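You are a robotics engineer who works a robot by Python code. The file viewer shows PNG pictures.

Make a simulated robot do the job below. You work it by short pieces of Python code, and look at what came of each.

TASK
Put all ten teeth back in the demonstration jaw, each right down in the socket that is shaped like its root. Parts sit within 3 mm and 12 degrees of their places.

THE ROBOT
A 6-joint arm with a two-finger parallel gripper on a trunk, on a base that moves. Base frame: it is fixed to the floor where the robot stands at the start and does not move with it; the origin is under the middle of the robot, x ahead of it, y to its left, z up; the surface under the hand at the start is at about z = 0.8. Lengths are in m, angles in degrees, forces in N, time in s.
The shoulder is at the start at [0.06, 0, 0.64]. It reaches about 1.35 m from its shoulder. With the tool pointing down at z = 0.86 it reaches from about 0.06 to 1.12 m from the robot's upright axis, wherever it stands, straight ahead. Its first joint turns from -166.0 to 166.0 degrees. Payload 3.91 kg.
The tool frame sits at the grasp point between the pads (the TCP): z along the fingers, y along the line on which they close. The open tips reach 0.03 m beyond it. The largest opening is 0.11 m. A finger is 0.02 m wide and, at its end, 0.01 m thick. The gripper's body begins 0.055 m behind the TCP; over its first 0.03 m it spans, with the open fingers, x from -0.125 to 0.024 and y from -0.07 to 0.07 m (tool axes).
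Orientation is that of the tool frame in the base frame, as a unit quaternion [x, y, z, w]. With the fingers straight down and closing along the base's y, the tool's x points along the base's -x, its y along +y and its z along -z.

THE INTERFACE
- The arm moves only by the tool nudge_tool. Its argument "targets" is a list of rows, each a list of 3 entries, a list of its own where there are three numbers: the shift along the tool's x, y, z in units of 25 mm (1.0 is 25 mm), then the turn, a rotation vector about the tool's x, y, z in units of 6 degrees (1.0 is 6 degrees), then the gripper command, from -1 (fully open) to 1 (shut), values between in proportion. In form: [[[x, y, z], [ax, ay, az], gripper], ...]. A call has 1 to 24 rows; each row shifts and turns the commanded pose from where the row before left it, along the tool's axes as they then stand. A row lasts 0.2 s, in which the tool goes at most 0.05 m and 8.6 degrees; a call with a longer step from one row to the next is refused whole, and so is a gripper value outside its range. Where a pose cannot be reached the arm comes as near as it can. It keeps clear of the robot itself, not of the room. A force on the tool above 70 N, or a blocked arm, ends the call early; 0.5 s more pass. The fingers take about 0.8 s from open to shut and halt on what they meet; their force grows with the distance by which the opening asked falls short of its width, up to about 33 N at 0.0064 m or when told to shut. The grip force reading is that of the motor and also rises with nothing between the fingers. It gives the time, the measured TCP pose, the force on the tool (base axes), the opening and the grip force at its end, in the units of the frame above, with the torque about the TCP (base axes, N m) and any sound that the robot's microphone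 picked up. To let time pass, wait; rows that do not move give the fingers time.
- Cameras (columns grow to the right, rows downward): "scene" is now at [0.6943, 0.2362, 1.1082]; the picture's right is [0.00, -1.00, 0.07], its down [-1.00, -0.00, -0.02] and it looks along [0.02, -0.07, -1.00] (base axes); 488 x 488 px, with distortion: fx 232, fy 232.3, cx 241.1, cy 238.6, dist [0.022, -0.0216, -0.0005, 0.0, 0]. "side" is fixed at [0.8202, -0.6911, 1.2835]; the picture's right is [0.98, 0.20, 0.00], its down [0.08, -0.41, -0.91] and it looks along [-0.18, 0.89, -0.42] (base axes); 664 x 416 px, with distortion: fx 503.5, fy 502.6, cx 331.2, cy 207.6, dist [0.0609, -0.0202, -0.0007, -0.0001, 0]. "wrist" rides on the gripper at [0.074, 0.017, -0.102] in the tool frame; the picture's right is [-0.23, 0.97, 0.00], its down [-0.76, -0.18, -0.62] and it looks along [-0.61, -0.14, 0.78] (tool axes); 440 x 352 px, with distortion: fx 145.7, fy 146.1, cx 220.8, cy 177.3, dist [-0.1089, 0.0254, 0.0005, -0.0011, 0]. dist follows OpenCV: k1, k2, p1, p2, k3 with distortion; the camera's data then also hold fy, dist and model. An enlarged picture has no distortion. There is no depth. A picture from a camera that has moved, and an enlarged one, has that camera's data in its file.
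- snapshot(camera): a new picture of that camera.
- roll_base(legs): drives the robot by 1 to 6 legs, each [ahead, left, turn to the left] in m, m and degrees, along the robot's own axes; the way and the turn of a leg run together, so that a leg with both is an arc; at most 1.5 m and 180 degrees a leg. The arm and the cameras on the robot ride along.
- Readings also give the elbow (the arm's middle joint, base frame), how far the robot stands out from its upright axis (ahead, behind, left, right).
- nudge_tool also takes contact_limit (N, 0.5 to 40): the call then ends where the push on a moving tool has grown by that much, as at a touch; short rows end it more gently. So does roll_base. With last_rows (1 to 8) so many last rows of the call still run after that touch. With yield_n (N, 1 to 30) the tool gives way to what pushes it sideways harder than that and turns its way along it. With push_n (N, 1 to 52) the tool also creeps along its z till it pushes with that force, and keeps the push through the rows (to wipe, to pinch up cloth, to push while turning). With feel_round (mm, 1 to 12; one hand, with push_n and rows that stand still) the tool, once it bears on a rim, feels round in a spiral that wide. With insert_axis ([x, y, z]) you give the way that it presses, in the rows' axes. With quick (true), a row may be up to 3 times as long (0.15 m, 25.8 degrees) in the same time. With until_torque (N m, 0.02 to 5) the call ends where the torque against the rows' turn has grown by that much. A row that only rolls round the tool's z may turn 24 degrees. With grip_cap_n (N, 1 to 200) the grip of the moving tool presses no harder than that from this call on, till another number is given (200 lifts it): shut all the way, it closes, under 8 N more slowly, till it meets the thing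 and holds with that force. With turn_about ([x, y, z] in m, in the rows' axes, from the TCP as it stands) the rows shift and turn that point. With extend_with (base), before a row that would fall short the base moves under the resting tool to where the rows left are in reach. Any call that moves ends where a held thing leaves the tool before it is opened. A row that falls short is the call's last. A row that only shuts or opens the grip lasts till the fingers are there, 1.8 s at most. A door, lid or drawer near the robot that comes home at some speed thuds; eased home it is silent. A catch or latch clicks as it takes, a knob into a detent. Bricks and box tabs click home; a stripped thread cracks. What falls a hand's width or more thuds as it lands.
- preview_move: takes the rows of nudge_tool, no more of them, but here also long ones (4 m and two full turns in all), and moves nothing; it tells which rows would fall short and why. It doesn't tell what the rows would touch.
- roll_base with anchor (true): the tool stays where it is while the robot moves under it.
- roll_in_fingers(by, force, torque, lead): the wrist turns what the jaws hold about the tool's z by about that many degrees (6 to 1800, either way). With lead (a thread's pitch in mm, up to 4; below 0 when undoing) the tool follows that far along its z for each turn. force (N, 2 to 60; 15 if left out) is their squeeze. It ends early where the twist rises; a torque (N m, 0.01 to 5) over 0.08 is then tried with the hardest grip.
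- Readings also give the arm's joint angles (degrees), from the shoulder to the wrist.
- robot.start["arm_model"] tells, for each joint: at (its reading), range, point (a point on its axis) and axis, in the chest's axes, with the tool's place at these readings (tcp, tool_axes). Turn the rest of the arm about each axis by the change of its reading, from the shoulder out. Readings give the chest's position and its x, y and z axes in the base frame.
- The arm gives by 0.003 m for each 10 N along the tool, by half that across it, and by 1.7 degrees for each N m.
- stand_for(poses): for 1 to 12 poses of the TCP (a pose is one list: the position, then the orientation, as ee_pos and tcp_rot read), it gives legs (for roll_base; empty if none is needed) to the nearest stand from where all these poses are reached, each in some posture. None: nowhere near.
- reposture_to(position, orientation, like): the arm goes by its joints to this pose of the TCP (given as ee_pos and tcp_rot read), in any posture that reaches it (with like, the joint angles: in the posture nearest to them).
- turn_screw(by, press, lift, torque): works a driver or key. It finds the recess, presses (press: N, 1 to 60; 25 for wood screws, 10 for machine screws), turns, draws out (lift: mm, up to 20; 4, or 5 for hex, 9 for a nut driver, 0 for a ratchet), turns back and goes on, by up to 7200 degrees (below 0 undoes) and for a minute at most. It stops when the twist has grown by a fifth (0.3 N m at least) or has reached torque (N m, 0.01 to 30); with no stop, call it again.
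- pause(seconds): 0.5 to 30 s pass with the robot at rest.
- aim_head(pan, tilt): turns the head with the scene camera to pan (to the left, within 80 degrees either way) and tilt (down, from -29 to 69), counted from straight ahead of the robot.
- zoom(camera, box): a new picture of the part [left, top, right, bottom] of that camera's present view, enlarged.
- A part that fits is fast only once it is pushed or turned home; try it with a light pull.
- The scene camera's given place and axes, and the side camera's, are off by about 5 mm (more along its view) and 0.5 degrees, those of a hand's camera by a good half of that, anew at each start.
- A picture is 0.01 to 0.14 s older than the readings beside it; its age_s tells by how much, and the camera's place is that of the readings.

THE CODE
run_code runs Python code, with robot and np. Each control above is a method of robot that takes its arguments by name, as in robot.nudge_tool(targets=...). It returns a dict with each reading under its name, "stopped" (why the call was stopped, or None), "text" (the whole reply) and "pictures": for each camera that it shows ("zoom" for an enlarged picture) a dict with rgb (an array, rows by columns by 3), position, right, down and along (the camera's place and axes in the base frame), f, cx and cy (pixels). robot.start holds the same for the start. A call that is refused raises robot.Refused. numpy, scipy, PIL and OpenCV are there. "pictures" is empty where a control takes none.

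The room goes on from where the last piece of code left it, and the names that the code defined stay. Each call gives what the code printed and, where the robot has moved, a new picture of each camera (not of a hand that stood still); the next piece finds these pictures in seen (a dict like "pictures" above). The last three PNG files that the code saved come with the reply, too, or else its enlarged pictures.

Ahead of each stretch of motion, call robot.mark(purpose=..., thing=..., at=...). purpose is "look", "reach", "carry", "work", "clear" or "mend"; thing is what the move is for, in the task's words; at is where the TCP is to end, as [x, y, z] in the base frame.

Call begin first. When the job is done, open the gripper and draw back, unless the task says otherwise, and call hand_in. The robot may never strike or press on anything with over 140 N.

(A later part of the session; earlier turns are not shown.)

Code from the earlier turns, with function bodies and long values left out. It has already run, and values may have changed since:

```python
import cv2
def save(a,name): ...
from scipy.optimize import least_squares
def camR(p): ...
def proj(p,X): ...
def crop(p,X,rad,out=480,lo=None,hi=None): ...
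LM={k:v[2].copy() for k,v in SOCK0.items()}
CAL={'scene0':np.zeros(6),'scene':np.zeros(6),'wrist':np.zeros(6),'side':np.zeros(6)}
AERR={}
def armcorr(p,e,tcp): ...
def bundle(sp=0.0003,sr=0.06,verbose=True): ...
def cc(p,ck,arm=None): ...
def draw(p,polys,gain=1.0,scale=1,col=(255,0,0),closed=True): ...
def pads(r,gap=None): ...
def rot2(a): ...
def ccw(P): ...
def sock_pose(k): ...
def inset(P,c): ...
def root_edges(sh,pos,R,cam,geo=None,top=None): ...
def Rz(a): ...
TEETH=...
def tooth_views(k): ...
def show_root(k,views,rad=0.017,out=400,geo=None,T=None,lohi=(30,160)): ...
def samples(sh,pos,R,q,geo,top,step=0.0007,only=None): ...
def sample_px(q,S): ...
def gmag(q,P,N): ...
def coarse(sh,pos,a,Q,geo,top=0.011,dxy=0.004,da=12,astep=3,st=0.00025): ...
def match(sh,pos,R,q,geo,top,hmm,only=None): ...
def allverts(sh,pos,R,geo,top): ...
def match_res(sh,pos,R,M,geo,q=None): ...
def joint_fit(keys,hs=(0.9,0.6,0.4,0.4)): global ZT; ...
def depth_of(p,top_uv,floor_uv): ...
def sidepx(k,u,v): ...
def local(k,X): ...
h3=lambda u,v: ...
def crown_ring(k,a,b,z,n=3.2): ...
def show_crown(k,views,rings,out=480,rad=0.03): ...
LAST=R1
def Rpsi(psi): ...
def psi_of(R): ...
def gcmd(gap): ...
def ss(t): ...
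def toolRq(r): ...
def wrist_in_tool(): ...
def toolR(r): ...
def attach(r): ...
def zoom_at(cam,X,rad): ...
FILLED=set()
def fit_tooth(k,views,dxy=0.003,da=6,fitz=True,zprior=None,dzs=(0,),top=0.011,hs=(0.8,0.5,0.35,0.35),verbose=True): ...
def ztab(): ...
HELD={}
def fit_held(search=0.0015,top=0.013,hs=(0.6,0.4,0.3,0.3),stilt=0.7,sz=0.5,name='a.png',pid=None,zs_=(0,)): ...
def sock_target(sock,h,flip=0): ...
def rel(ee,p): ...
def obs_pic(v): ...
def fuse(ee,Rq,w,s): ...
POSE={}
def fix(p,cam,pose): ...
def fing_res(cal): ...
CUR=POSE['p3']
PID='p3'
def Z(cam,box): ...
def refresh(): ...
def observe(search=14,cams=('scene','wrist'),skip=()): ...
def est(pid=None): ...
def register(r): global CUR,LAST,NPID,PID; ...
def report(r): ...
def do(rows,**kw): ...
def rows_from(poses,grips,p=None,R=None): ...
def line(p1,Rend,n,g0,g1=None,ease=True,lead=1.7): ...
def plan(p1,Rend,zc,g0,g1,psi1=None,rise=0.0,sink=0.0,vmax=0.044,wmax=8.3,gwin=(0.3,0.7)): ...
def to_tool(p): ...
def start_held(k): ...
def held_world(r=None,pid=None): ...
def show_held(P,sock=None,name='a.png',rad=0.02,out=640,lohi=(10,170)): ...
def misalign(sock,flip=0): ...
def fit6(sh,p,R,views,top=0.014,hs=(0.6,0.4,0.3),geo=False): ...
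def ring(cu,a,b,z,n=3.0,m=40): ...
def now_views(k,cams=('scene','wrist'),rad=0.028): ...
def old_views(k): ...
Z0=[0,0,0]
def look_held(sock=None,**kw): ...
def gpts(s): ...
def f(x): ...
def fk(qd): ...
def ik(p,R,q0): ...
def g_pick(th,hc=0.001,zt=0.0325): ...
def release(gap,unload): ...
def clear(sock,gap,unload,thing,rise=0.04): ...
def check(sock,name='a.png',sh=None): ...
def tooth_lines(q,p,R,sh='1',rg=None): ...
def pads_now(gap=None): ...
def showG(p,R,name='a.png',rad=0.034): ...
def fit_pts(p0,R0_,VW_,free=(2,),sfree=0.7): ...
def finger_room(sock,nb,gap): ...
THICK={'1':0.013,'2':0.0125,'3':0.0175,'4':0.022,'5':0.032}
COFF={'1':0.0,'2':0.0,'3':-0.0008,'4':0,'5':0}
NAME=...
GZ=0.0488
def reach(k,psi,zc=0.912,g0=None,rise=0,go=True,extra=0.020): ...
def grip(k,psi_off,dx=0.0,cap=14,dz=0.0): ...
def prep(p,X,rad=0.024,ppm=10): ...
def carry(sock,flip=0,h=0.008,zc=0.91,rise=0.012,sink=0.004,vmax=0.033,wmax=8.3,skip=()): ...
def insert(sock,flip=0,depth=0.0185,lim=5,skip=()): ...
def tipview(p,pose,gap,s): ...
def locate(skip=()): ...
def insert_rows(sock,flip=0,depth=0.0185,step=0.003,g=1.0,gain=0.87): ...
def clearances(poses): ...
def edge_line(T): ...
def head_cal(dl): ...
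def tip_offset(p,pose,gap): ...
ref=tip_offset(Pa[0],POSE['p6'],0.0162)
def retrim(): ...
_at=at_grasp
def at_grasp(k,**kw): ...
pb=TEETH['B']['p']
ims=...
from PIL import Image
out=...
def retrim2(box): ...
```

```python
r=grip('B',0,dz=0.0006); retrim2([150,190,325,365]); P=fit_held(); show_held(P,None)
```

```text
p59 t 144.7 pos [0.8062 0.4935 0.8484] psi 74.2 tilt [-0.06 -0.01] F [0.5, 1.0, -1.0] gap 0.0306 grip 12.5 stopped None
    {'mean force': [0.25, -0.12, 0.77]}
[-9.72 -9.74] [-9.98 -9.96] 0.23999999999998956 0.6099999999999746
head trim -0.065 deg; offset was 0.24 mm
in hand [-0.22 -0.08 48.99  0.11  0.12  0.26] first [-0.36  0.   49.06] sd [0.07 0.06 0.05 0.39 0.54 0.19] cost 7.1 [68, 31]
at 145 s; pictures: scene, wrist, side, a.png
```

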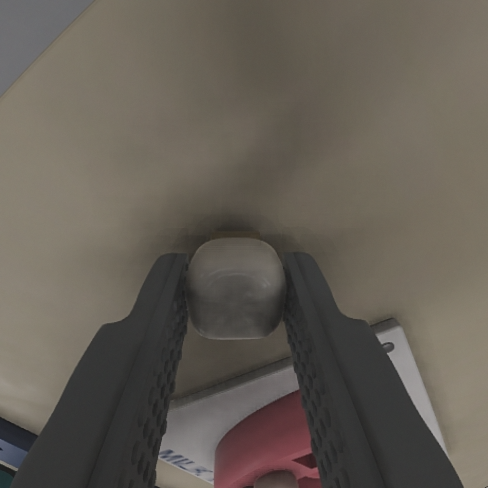

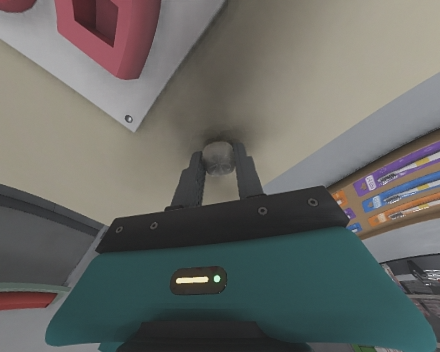

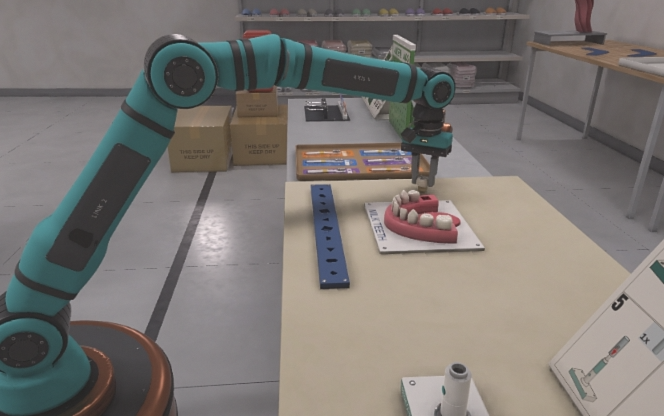

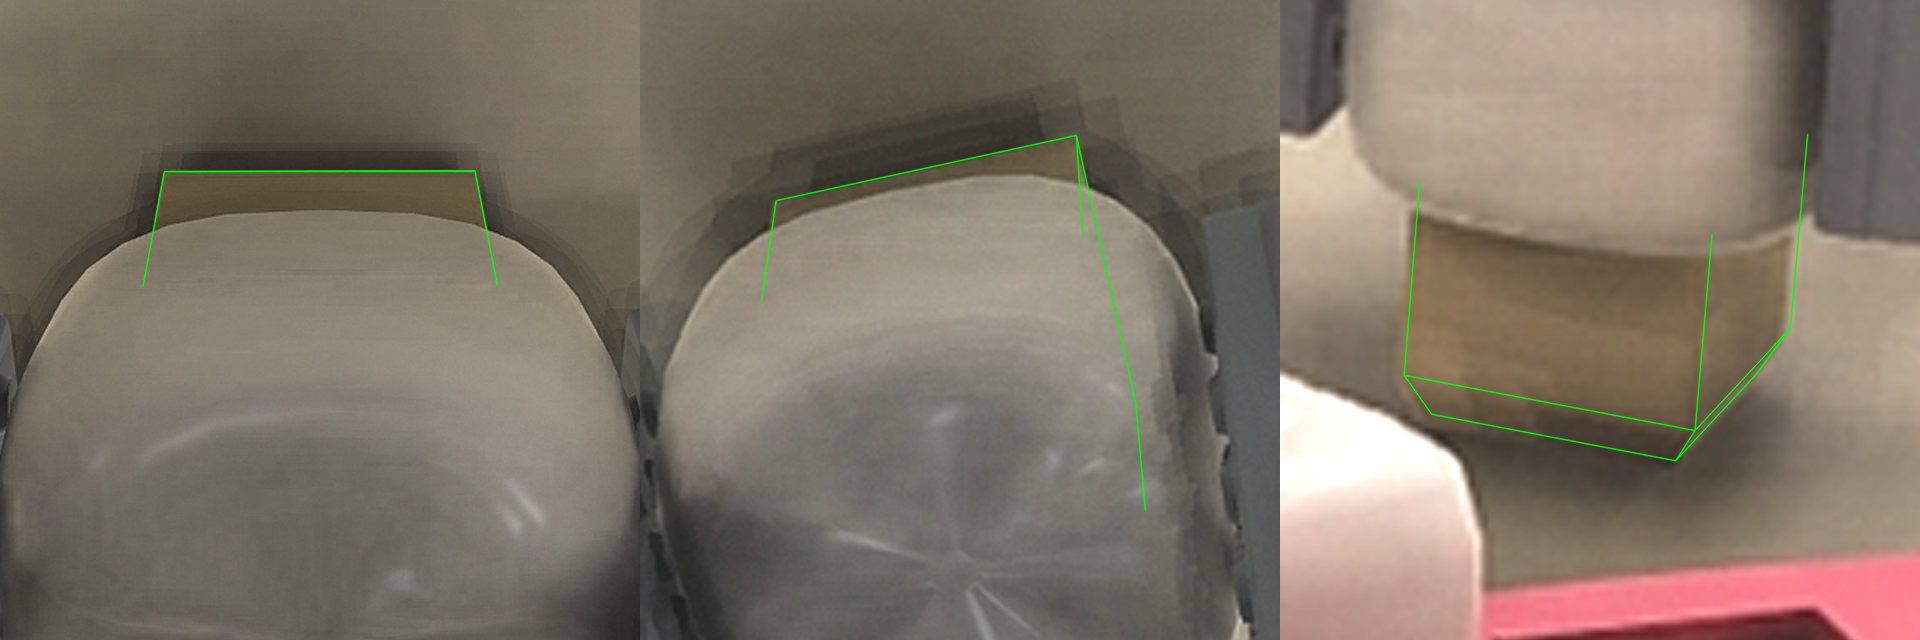

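```python
tp,Rw=sock_target('L5',0.011,-90)
rows,poses=plan(tp,Rw,0.92,1,1,rise=0.02,sink=0.02,vmax=0.033,wmax=8.3)
for p,R in poses: print(np.round(p+R@HELD['p'],4),round(psi_of(R),1))
r=carry('L5',flip=-90,h=0.011,zc=0.92,rise=0.02,sink=0.02)
retrim2([150,190,325,365]); AERR.pop(PID,None); locate(['L5']); P=fit_held(stilt=0.3,search=0.0015,top=0.010,zs_=(-.001,-.0005,0,.0005)); show_held(P,'L5'); misalign('L5',-90)
```

```text
[0.8063 0.4937 0.8111] 74.2
[0.8064 0.4919 0.8366] 73.5
[0.8072 0.4816 0.8613] 69.6
[0.8087 0.463  0.871 ] 62.5
[0.8104 0.443  0.871 ] 54.9
[0.812  0.4229 0.871 ] 47.3
[0.8136 0.4029 0.871 ] 39.6
[0.8151 0.3836 0.871 ] 32.3
[0.8161 0.3717 0.8705] 27.7
[0.8163 0.3687 0.862 ] 26.6
[0.8163 0.3687 0.8501] 26.6
[0.8163 0.3687 0.8441] 26.6
12 rows; aim [0.8161 0.3687 0.8931] 26.62 [-0.05  0.05]
p60 t 147.6 pos [0.8148 0.3684 0.8919] psi 26.61 tilt [0.17 0.31] F [0.3, 0.0, -0.4] gap 0.0306 grip 13.0 stopped None
scene []
wrist []
pose fix [0. 0. 0. 0. 0. 0.] rms 0.0 [0.8148 0.3684 0.8919]
root - socket: world [-1.11 -0.06  9.85] tool [ 0.97  0.48 -9.85] turn [ 0.25 -0.22 -0.01]
[-9.96 -9.88] [-9.98 -9.96] 0.049999999999998934 0.40999999999998415
head trim -0.014 deg; offset was 0.05 mm
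scene []
wrist []
pose fix [0. 0. 0. 0. 0. 0.] rms 0.0 [0.8148 0.3684 0.8919]
in hand [-0.25 -0.13 49.15 -0.11  0.01  0.36] first [-0.36  0.   49.06] sd [0.04 0.05 0.04 0.26 0.28 0.18] cost 12.3 [66, 39]
root - socket: world [-1.06 -0.09  9.69] tool [ 0.94  0.43 -9.69] turn [ 0.5  -0.23 -0.11]
at 148 s; pictures: scene, wrist, side, a.png
```

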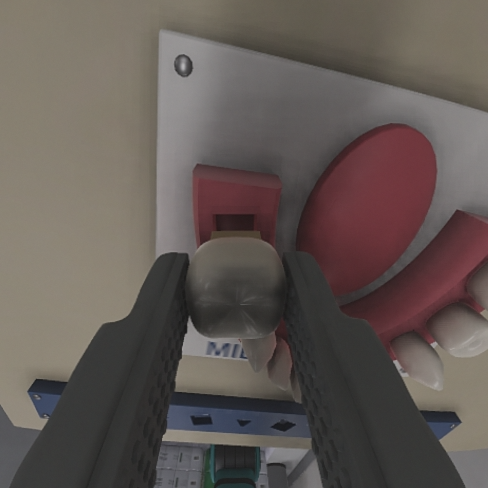

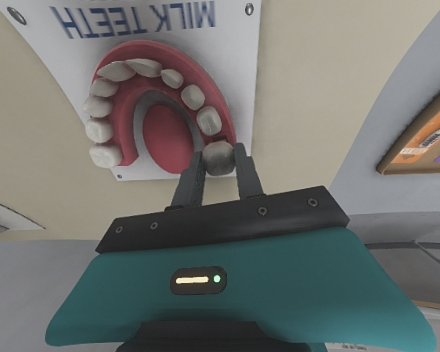

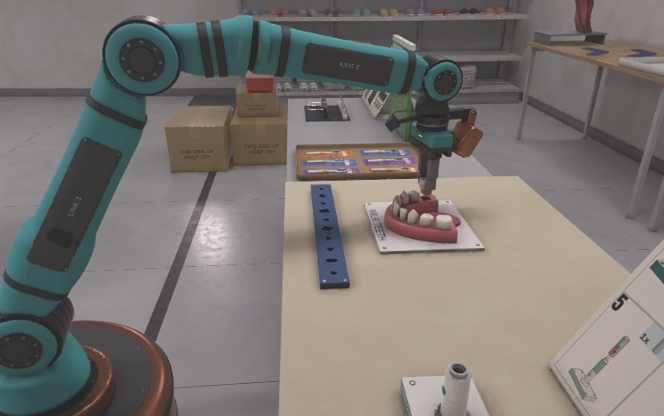

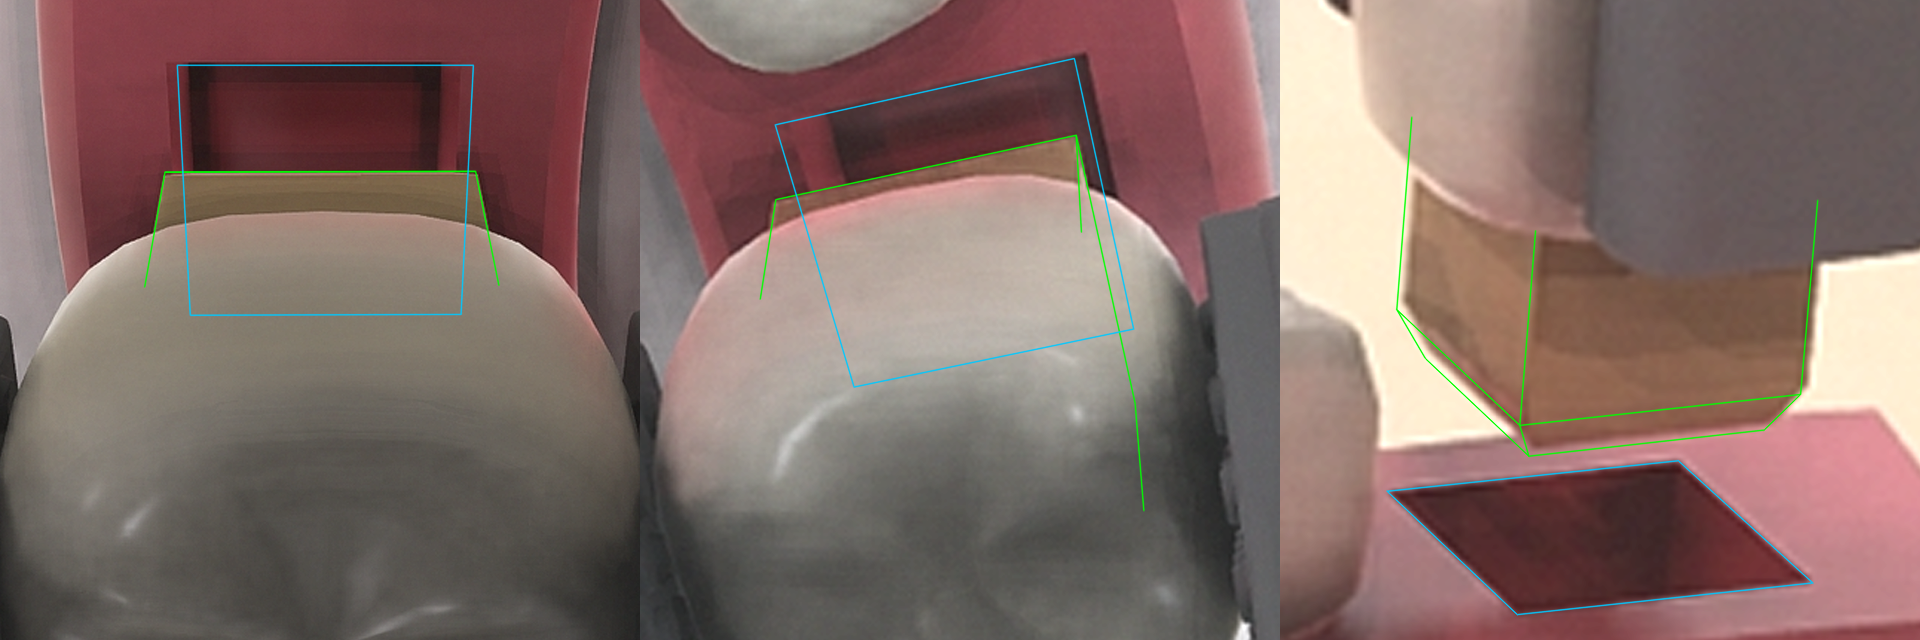

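```python
X,_=held_world(); t0=POSE[PID][0]
obs={'scene':[(167,63),(463,63)],'wrist':[(147,121),(447,54)]}
Qs={ck:crop(cc(p,ck),X+[0,0,.005],0.02,640,10,170) for ck,p in zip(('scene','wrist'),P)}
idx={}
for ck in obs:
    uv=proj(Qs[ck],LM['L5']); idx[ck]=[int(np.argmin(np.linalg.norm(uv-np.array(o),axis=1))) for o in obs[ck]]; print(ck,np.round(uv[idx[ck]],1))
f=lambda x:np.concatenate([((proj(Qs[ck],LM['L5'][idx[ck]]-x/1e3)-np.array(obs[ck]))/2).ravel() for ck in obs]+[x/1.0])
s=least_squares(f,np.zeros(3)); print(np.round(s.x,2),np.round(s.fun,2))
AERR[PID]=np.r_[s.x/1e3,0,0,0]
show_held(P,'L5'); misalign('L5',-90)
save(np.hstack([crop(cc(p,ck,PID),LM['L5'][idx[ck]].mean(0),0.014,800,10,110)['rgb'] for ck,p in zip(('scene','wrist'),P)]),'b.png')
```

```text
scene [[176.8  64.7]
 [472.9  64.7]]
wrist [[134.8 124.4]
 [433.9  58. ]]
[ 0.3  -0.69  0.23] [-0.53 -0.05 -0.72 -0.05 -0.42 -0.03 -0.85  0.24  0.3  -0.69  0.23]
root - socket: world [-0.76 -0.77  9.92] tool [ 0.97 -0.32 -9.92] turn [ 0.5  -0.23 -0.11]
at 148 s; pictures: a.png, b.png
```

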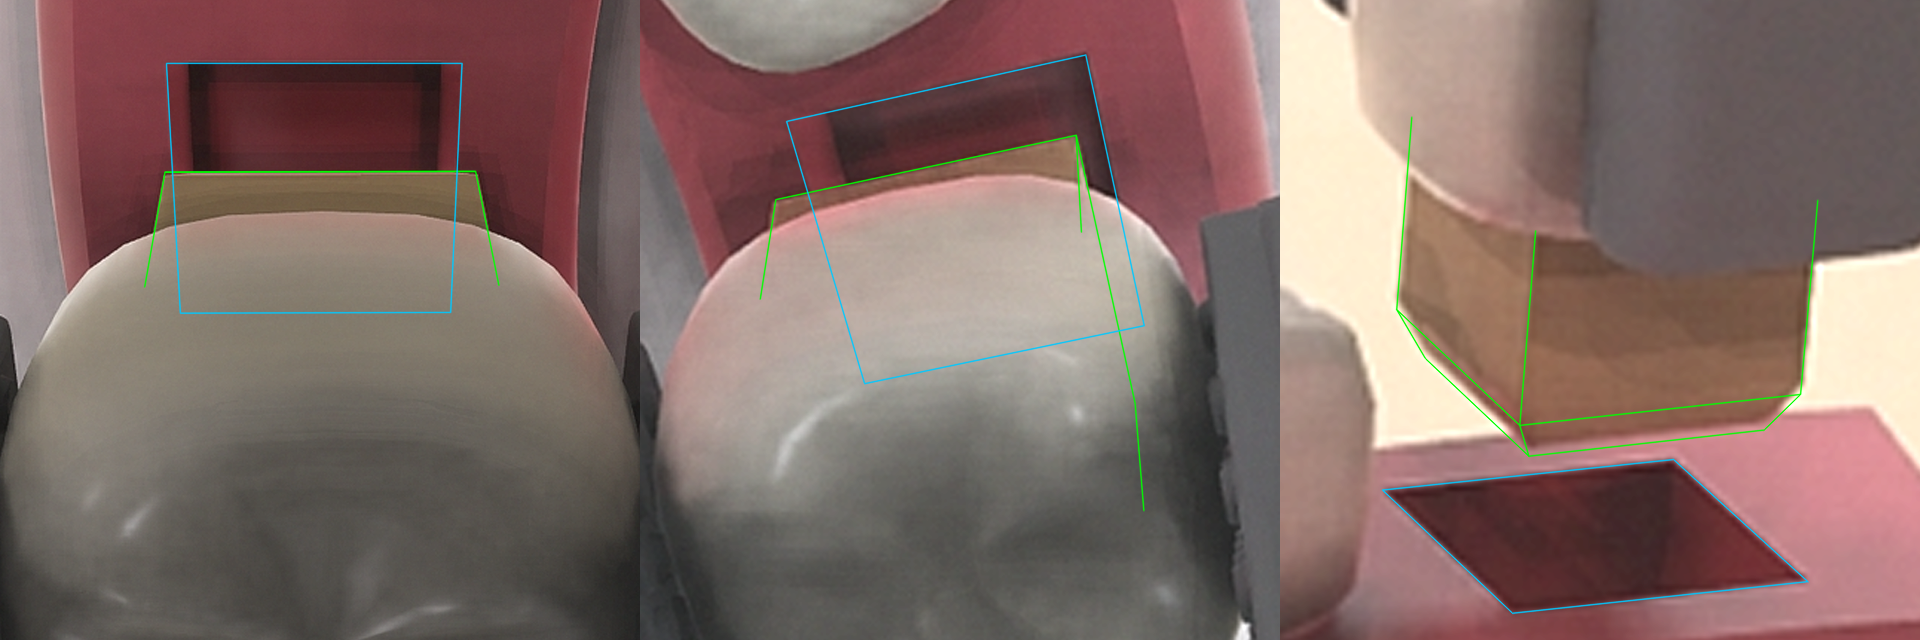

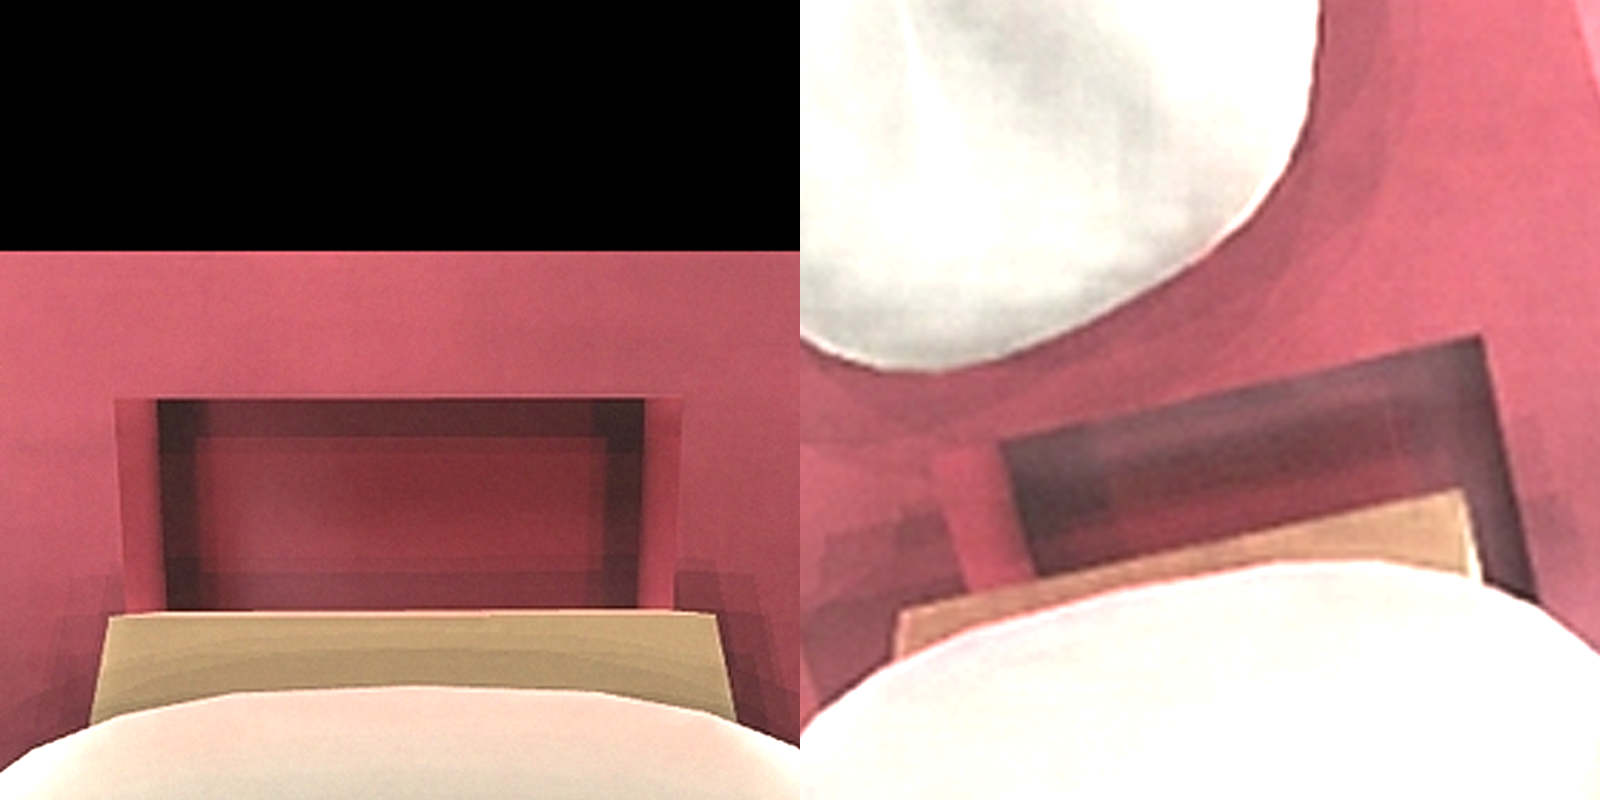

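```python
r=insert('L5',flip=-90)
```

```text
p61 t 150.4 pos [0.8166 0.3696 0.8662] psi 26.61 tilt [-0.22 -0.49] F [-1.5, -0.2, 0.4] gap 0.0306 grip 12.6 stopped stopped in row 12: the force on the tool changed by as much as was asked; the commanded pose now lies on the row's line, as far along as the tool got
    {'mean force': [-0.56, 0.0, 1.87], 'stopped in row 12': "the force on the tool changed by as much as was asked; the commanded pose now lies on the row's line, as far along as the tool got"}
scene []
wrist []
pose fix [0. 0. 0. 0. 0. 0.] rms 0.0 [0.8166 0.3696 0.8662]
root - socket: world [  0.32   0.41 -16.02] tool [-0.59  0.31 16.02] turn [-0.3   0.16 -0.11]
at 150 s; pictures: scene, wrist, side, a.png
```

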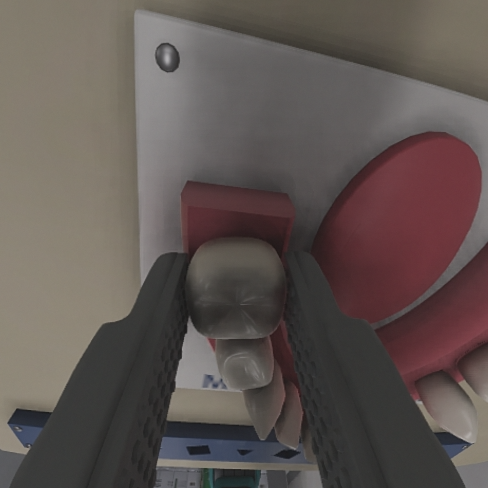

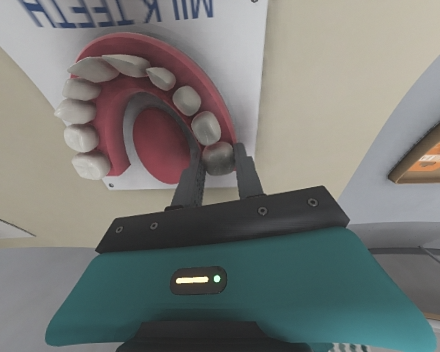

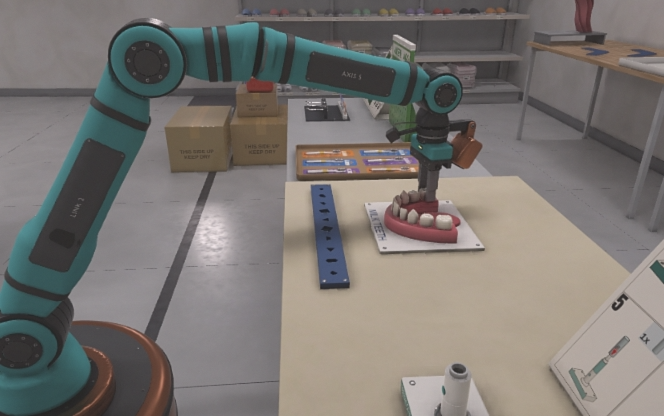

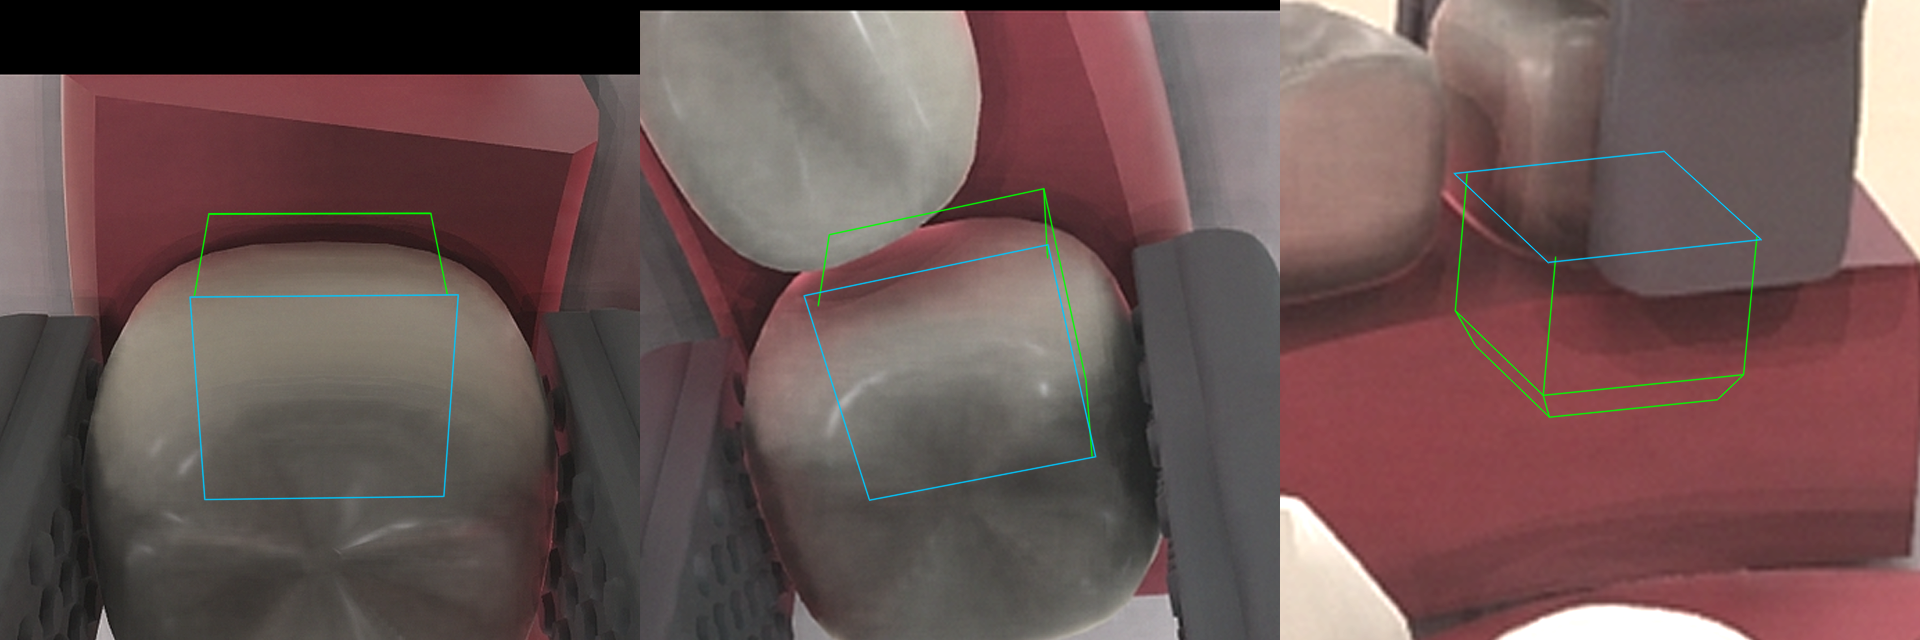

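```python
t,R=est(); rel=release(0.040,0.0002); print(rel)
end=np.array([0.76,0.31,1.0])
# straight up first, then curving back over the jaw
zs=np.array([0.010,0.030,0.058,0.086,0.110,0.126,end[2]-t[2]]); fr=np.array([0,0,0.05,0.3,0.62,0.9,1.0])
gaps=[0.040,0.040,0.045,0.07,0.095,0.11,0.11]
prev=np.array([0,0,0.0002]); rows=list(rel)
for z,f_,g in zip(zs,fr,gaps):
    p=np.r_[(end[:2]-t[:2])*f_,z]; rows.append([(R.T@(p-prev)/0.025).tolist(),Z0,max(-1.0,float(gcmd(g)))]); prev=p
for x in rows: print(np.round(x[0],2),round(x[2],2))
robot.mark(purpose='clear',thing=NAME['5'],at=end.tolist())
r=do(rows); FILLED.add('L5'); refresh()
```

```text
[[[5.8827491000528516e-05, -4.743573004589878e-05, -0.007999643065650968], [0, 0, 0], 1.0], [[0, 0, 0], [0, 0, 0], 0.2727272727272727]]
[ 0.   -0.   -0.01] 1.0
[0 0 0] 0.27
[ 0.   -0.   -0.39] 0.27
[ 0.01 -0.   -0.8 ] 0.27
[ 0.16 -0.06 -1.12] 0.18
[ 0.78 -0.29 -1.11] -0.27
[ 1.   -0.36 -0.95] -0.73
[ 0.87 -0.32 -0.63] -1.0
[ 0.31 -0.11 -0.31] -1.0
p62 t 153.1 pos [0.7597 0.3101 0.9986] psi 26.69 tilt [-0.22 -0.5 ] F [0.3, 0.5, 0.5] gap 0.1095 grip 0.1 stopped None
at 153 s; pictures: scene, wrist, side
```

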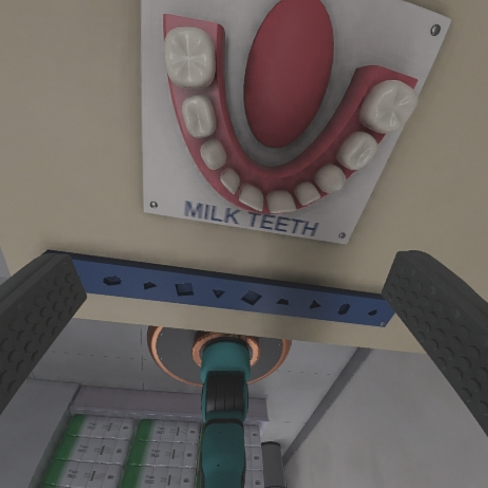

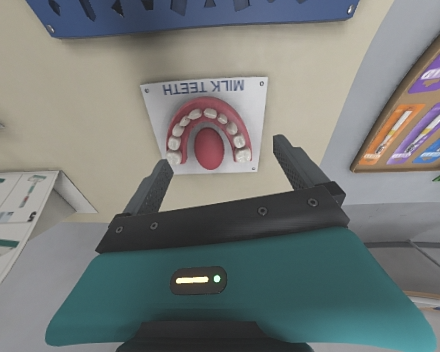

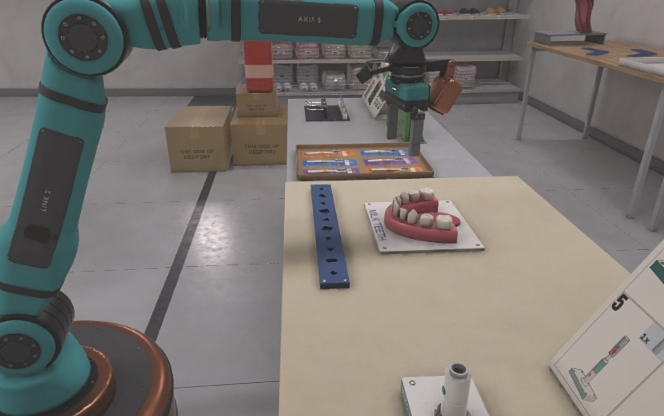

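```python
zs_=Z('side',[372,168,482,258]); zc_=Z('scene',[150,0,430,230]); zw_=Z('wrist',[150,85,265,180])
def up(a,h): return np.array(Image.fromarray(a).resize((int(a.shape[1]*h/a.shape[0]),h),Image.LANCZOS))
save(up(zs_['rgb'],900),'a.png')
save(np.hstack([up(zc_['rgb'],760),up(zw_['rgb'],760)]),'b.png')
s0=robot.start['pictures']['side']['rgb']; s1=seen['side']['rgb']
d=np.abs(cv2.GaussianBlur(s0.astype(np.float32),(0,0),1)-cv2.GaussianBlur(s1.astype(np.float32),(0,0),1)).max(2)
save(np.vstack([np.hstack([s0,s1]),np.hstack([np.repeat(np.clip(d*4,0,255).astype(np.uint8)[...,None],3,2),np.zeros_like(s0)])]),'c.png')
```

```text
at 153 s; pictures: a.png, b.png, c.png
```

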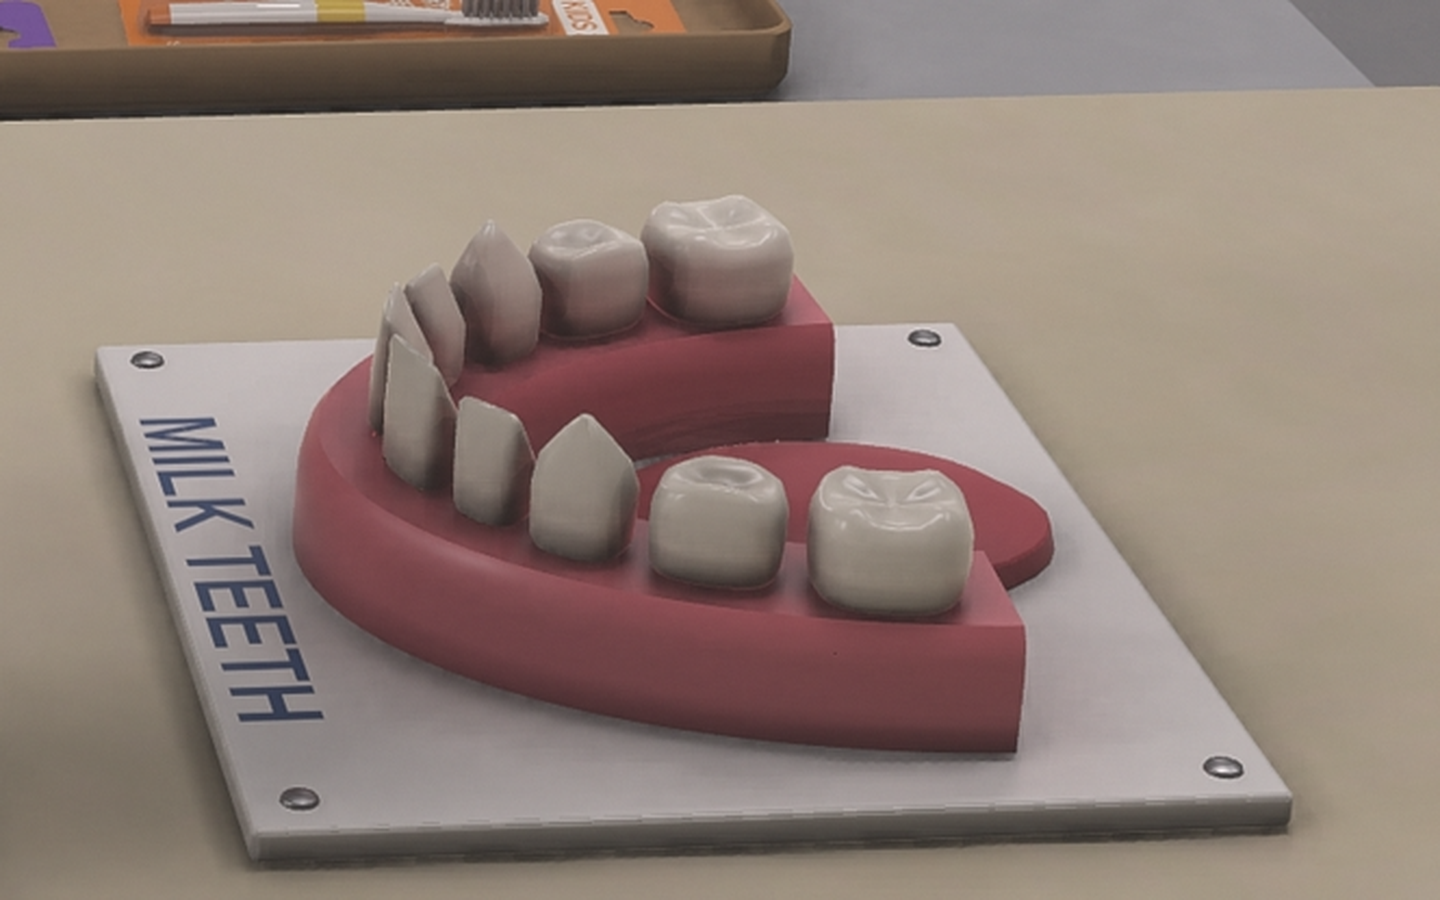

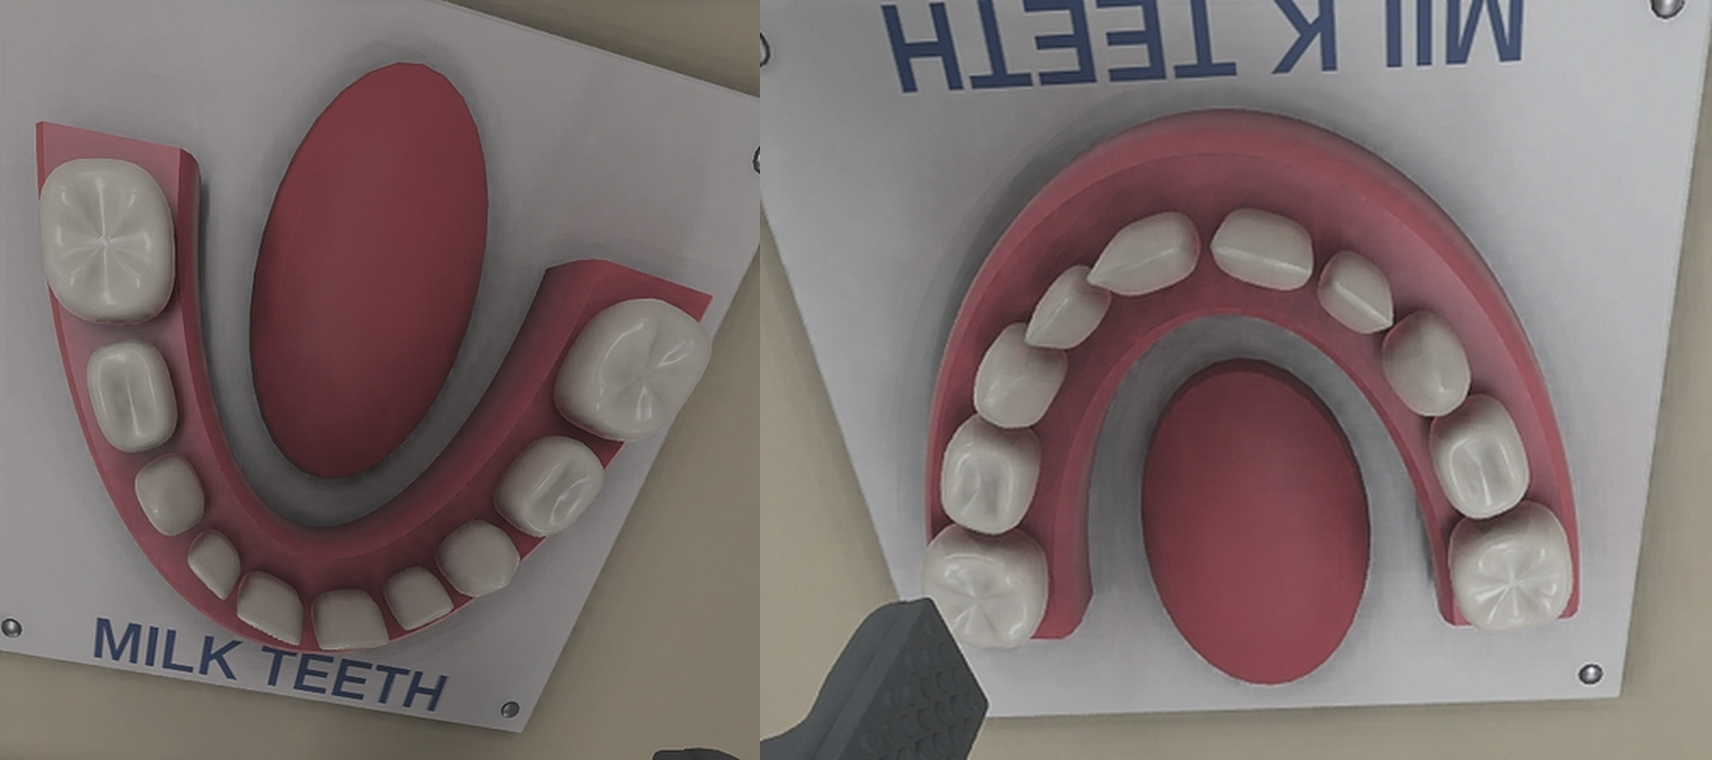

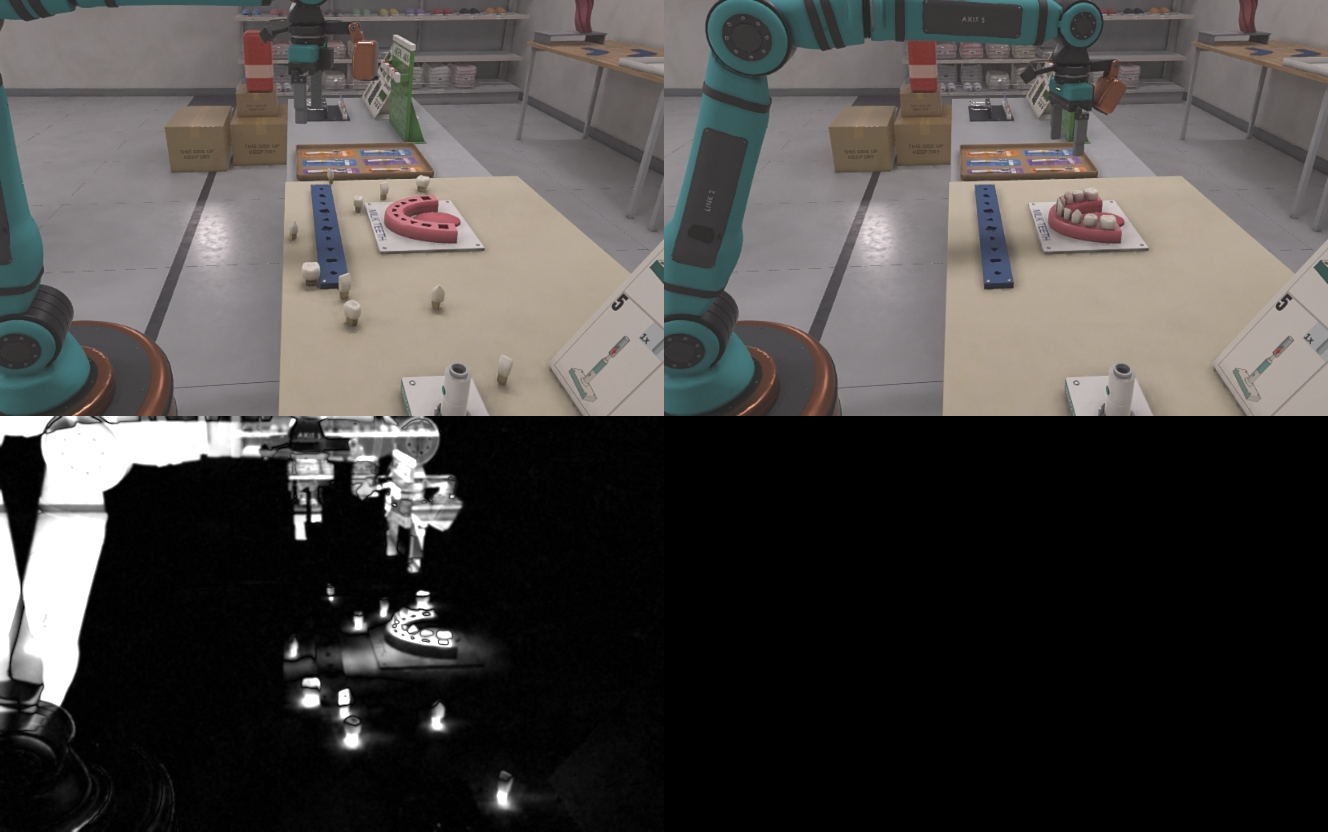

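Request:
hand_in()

```text
Handed in.
```

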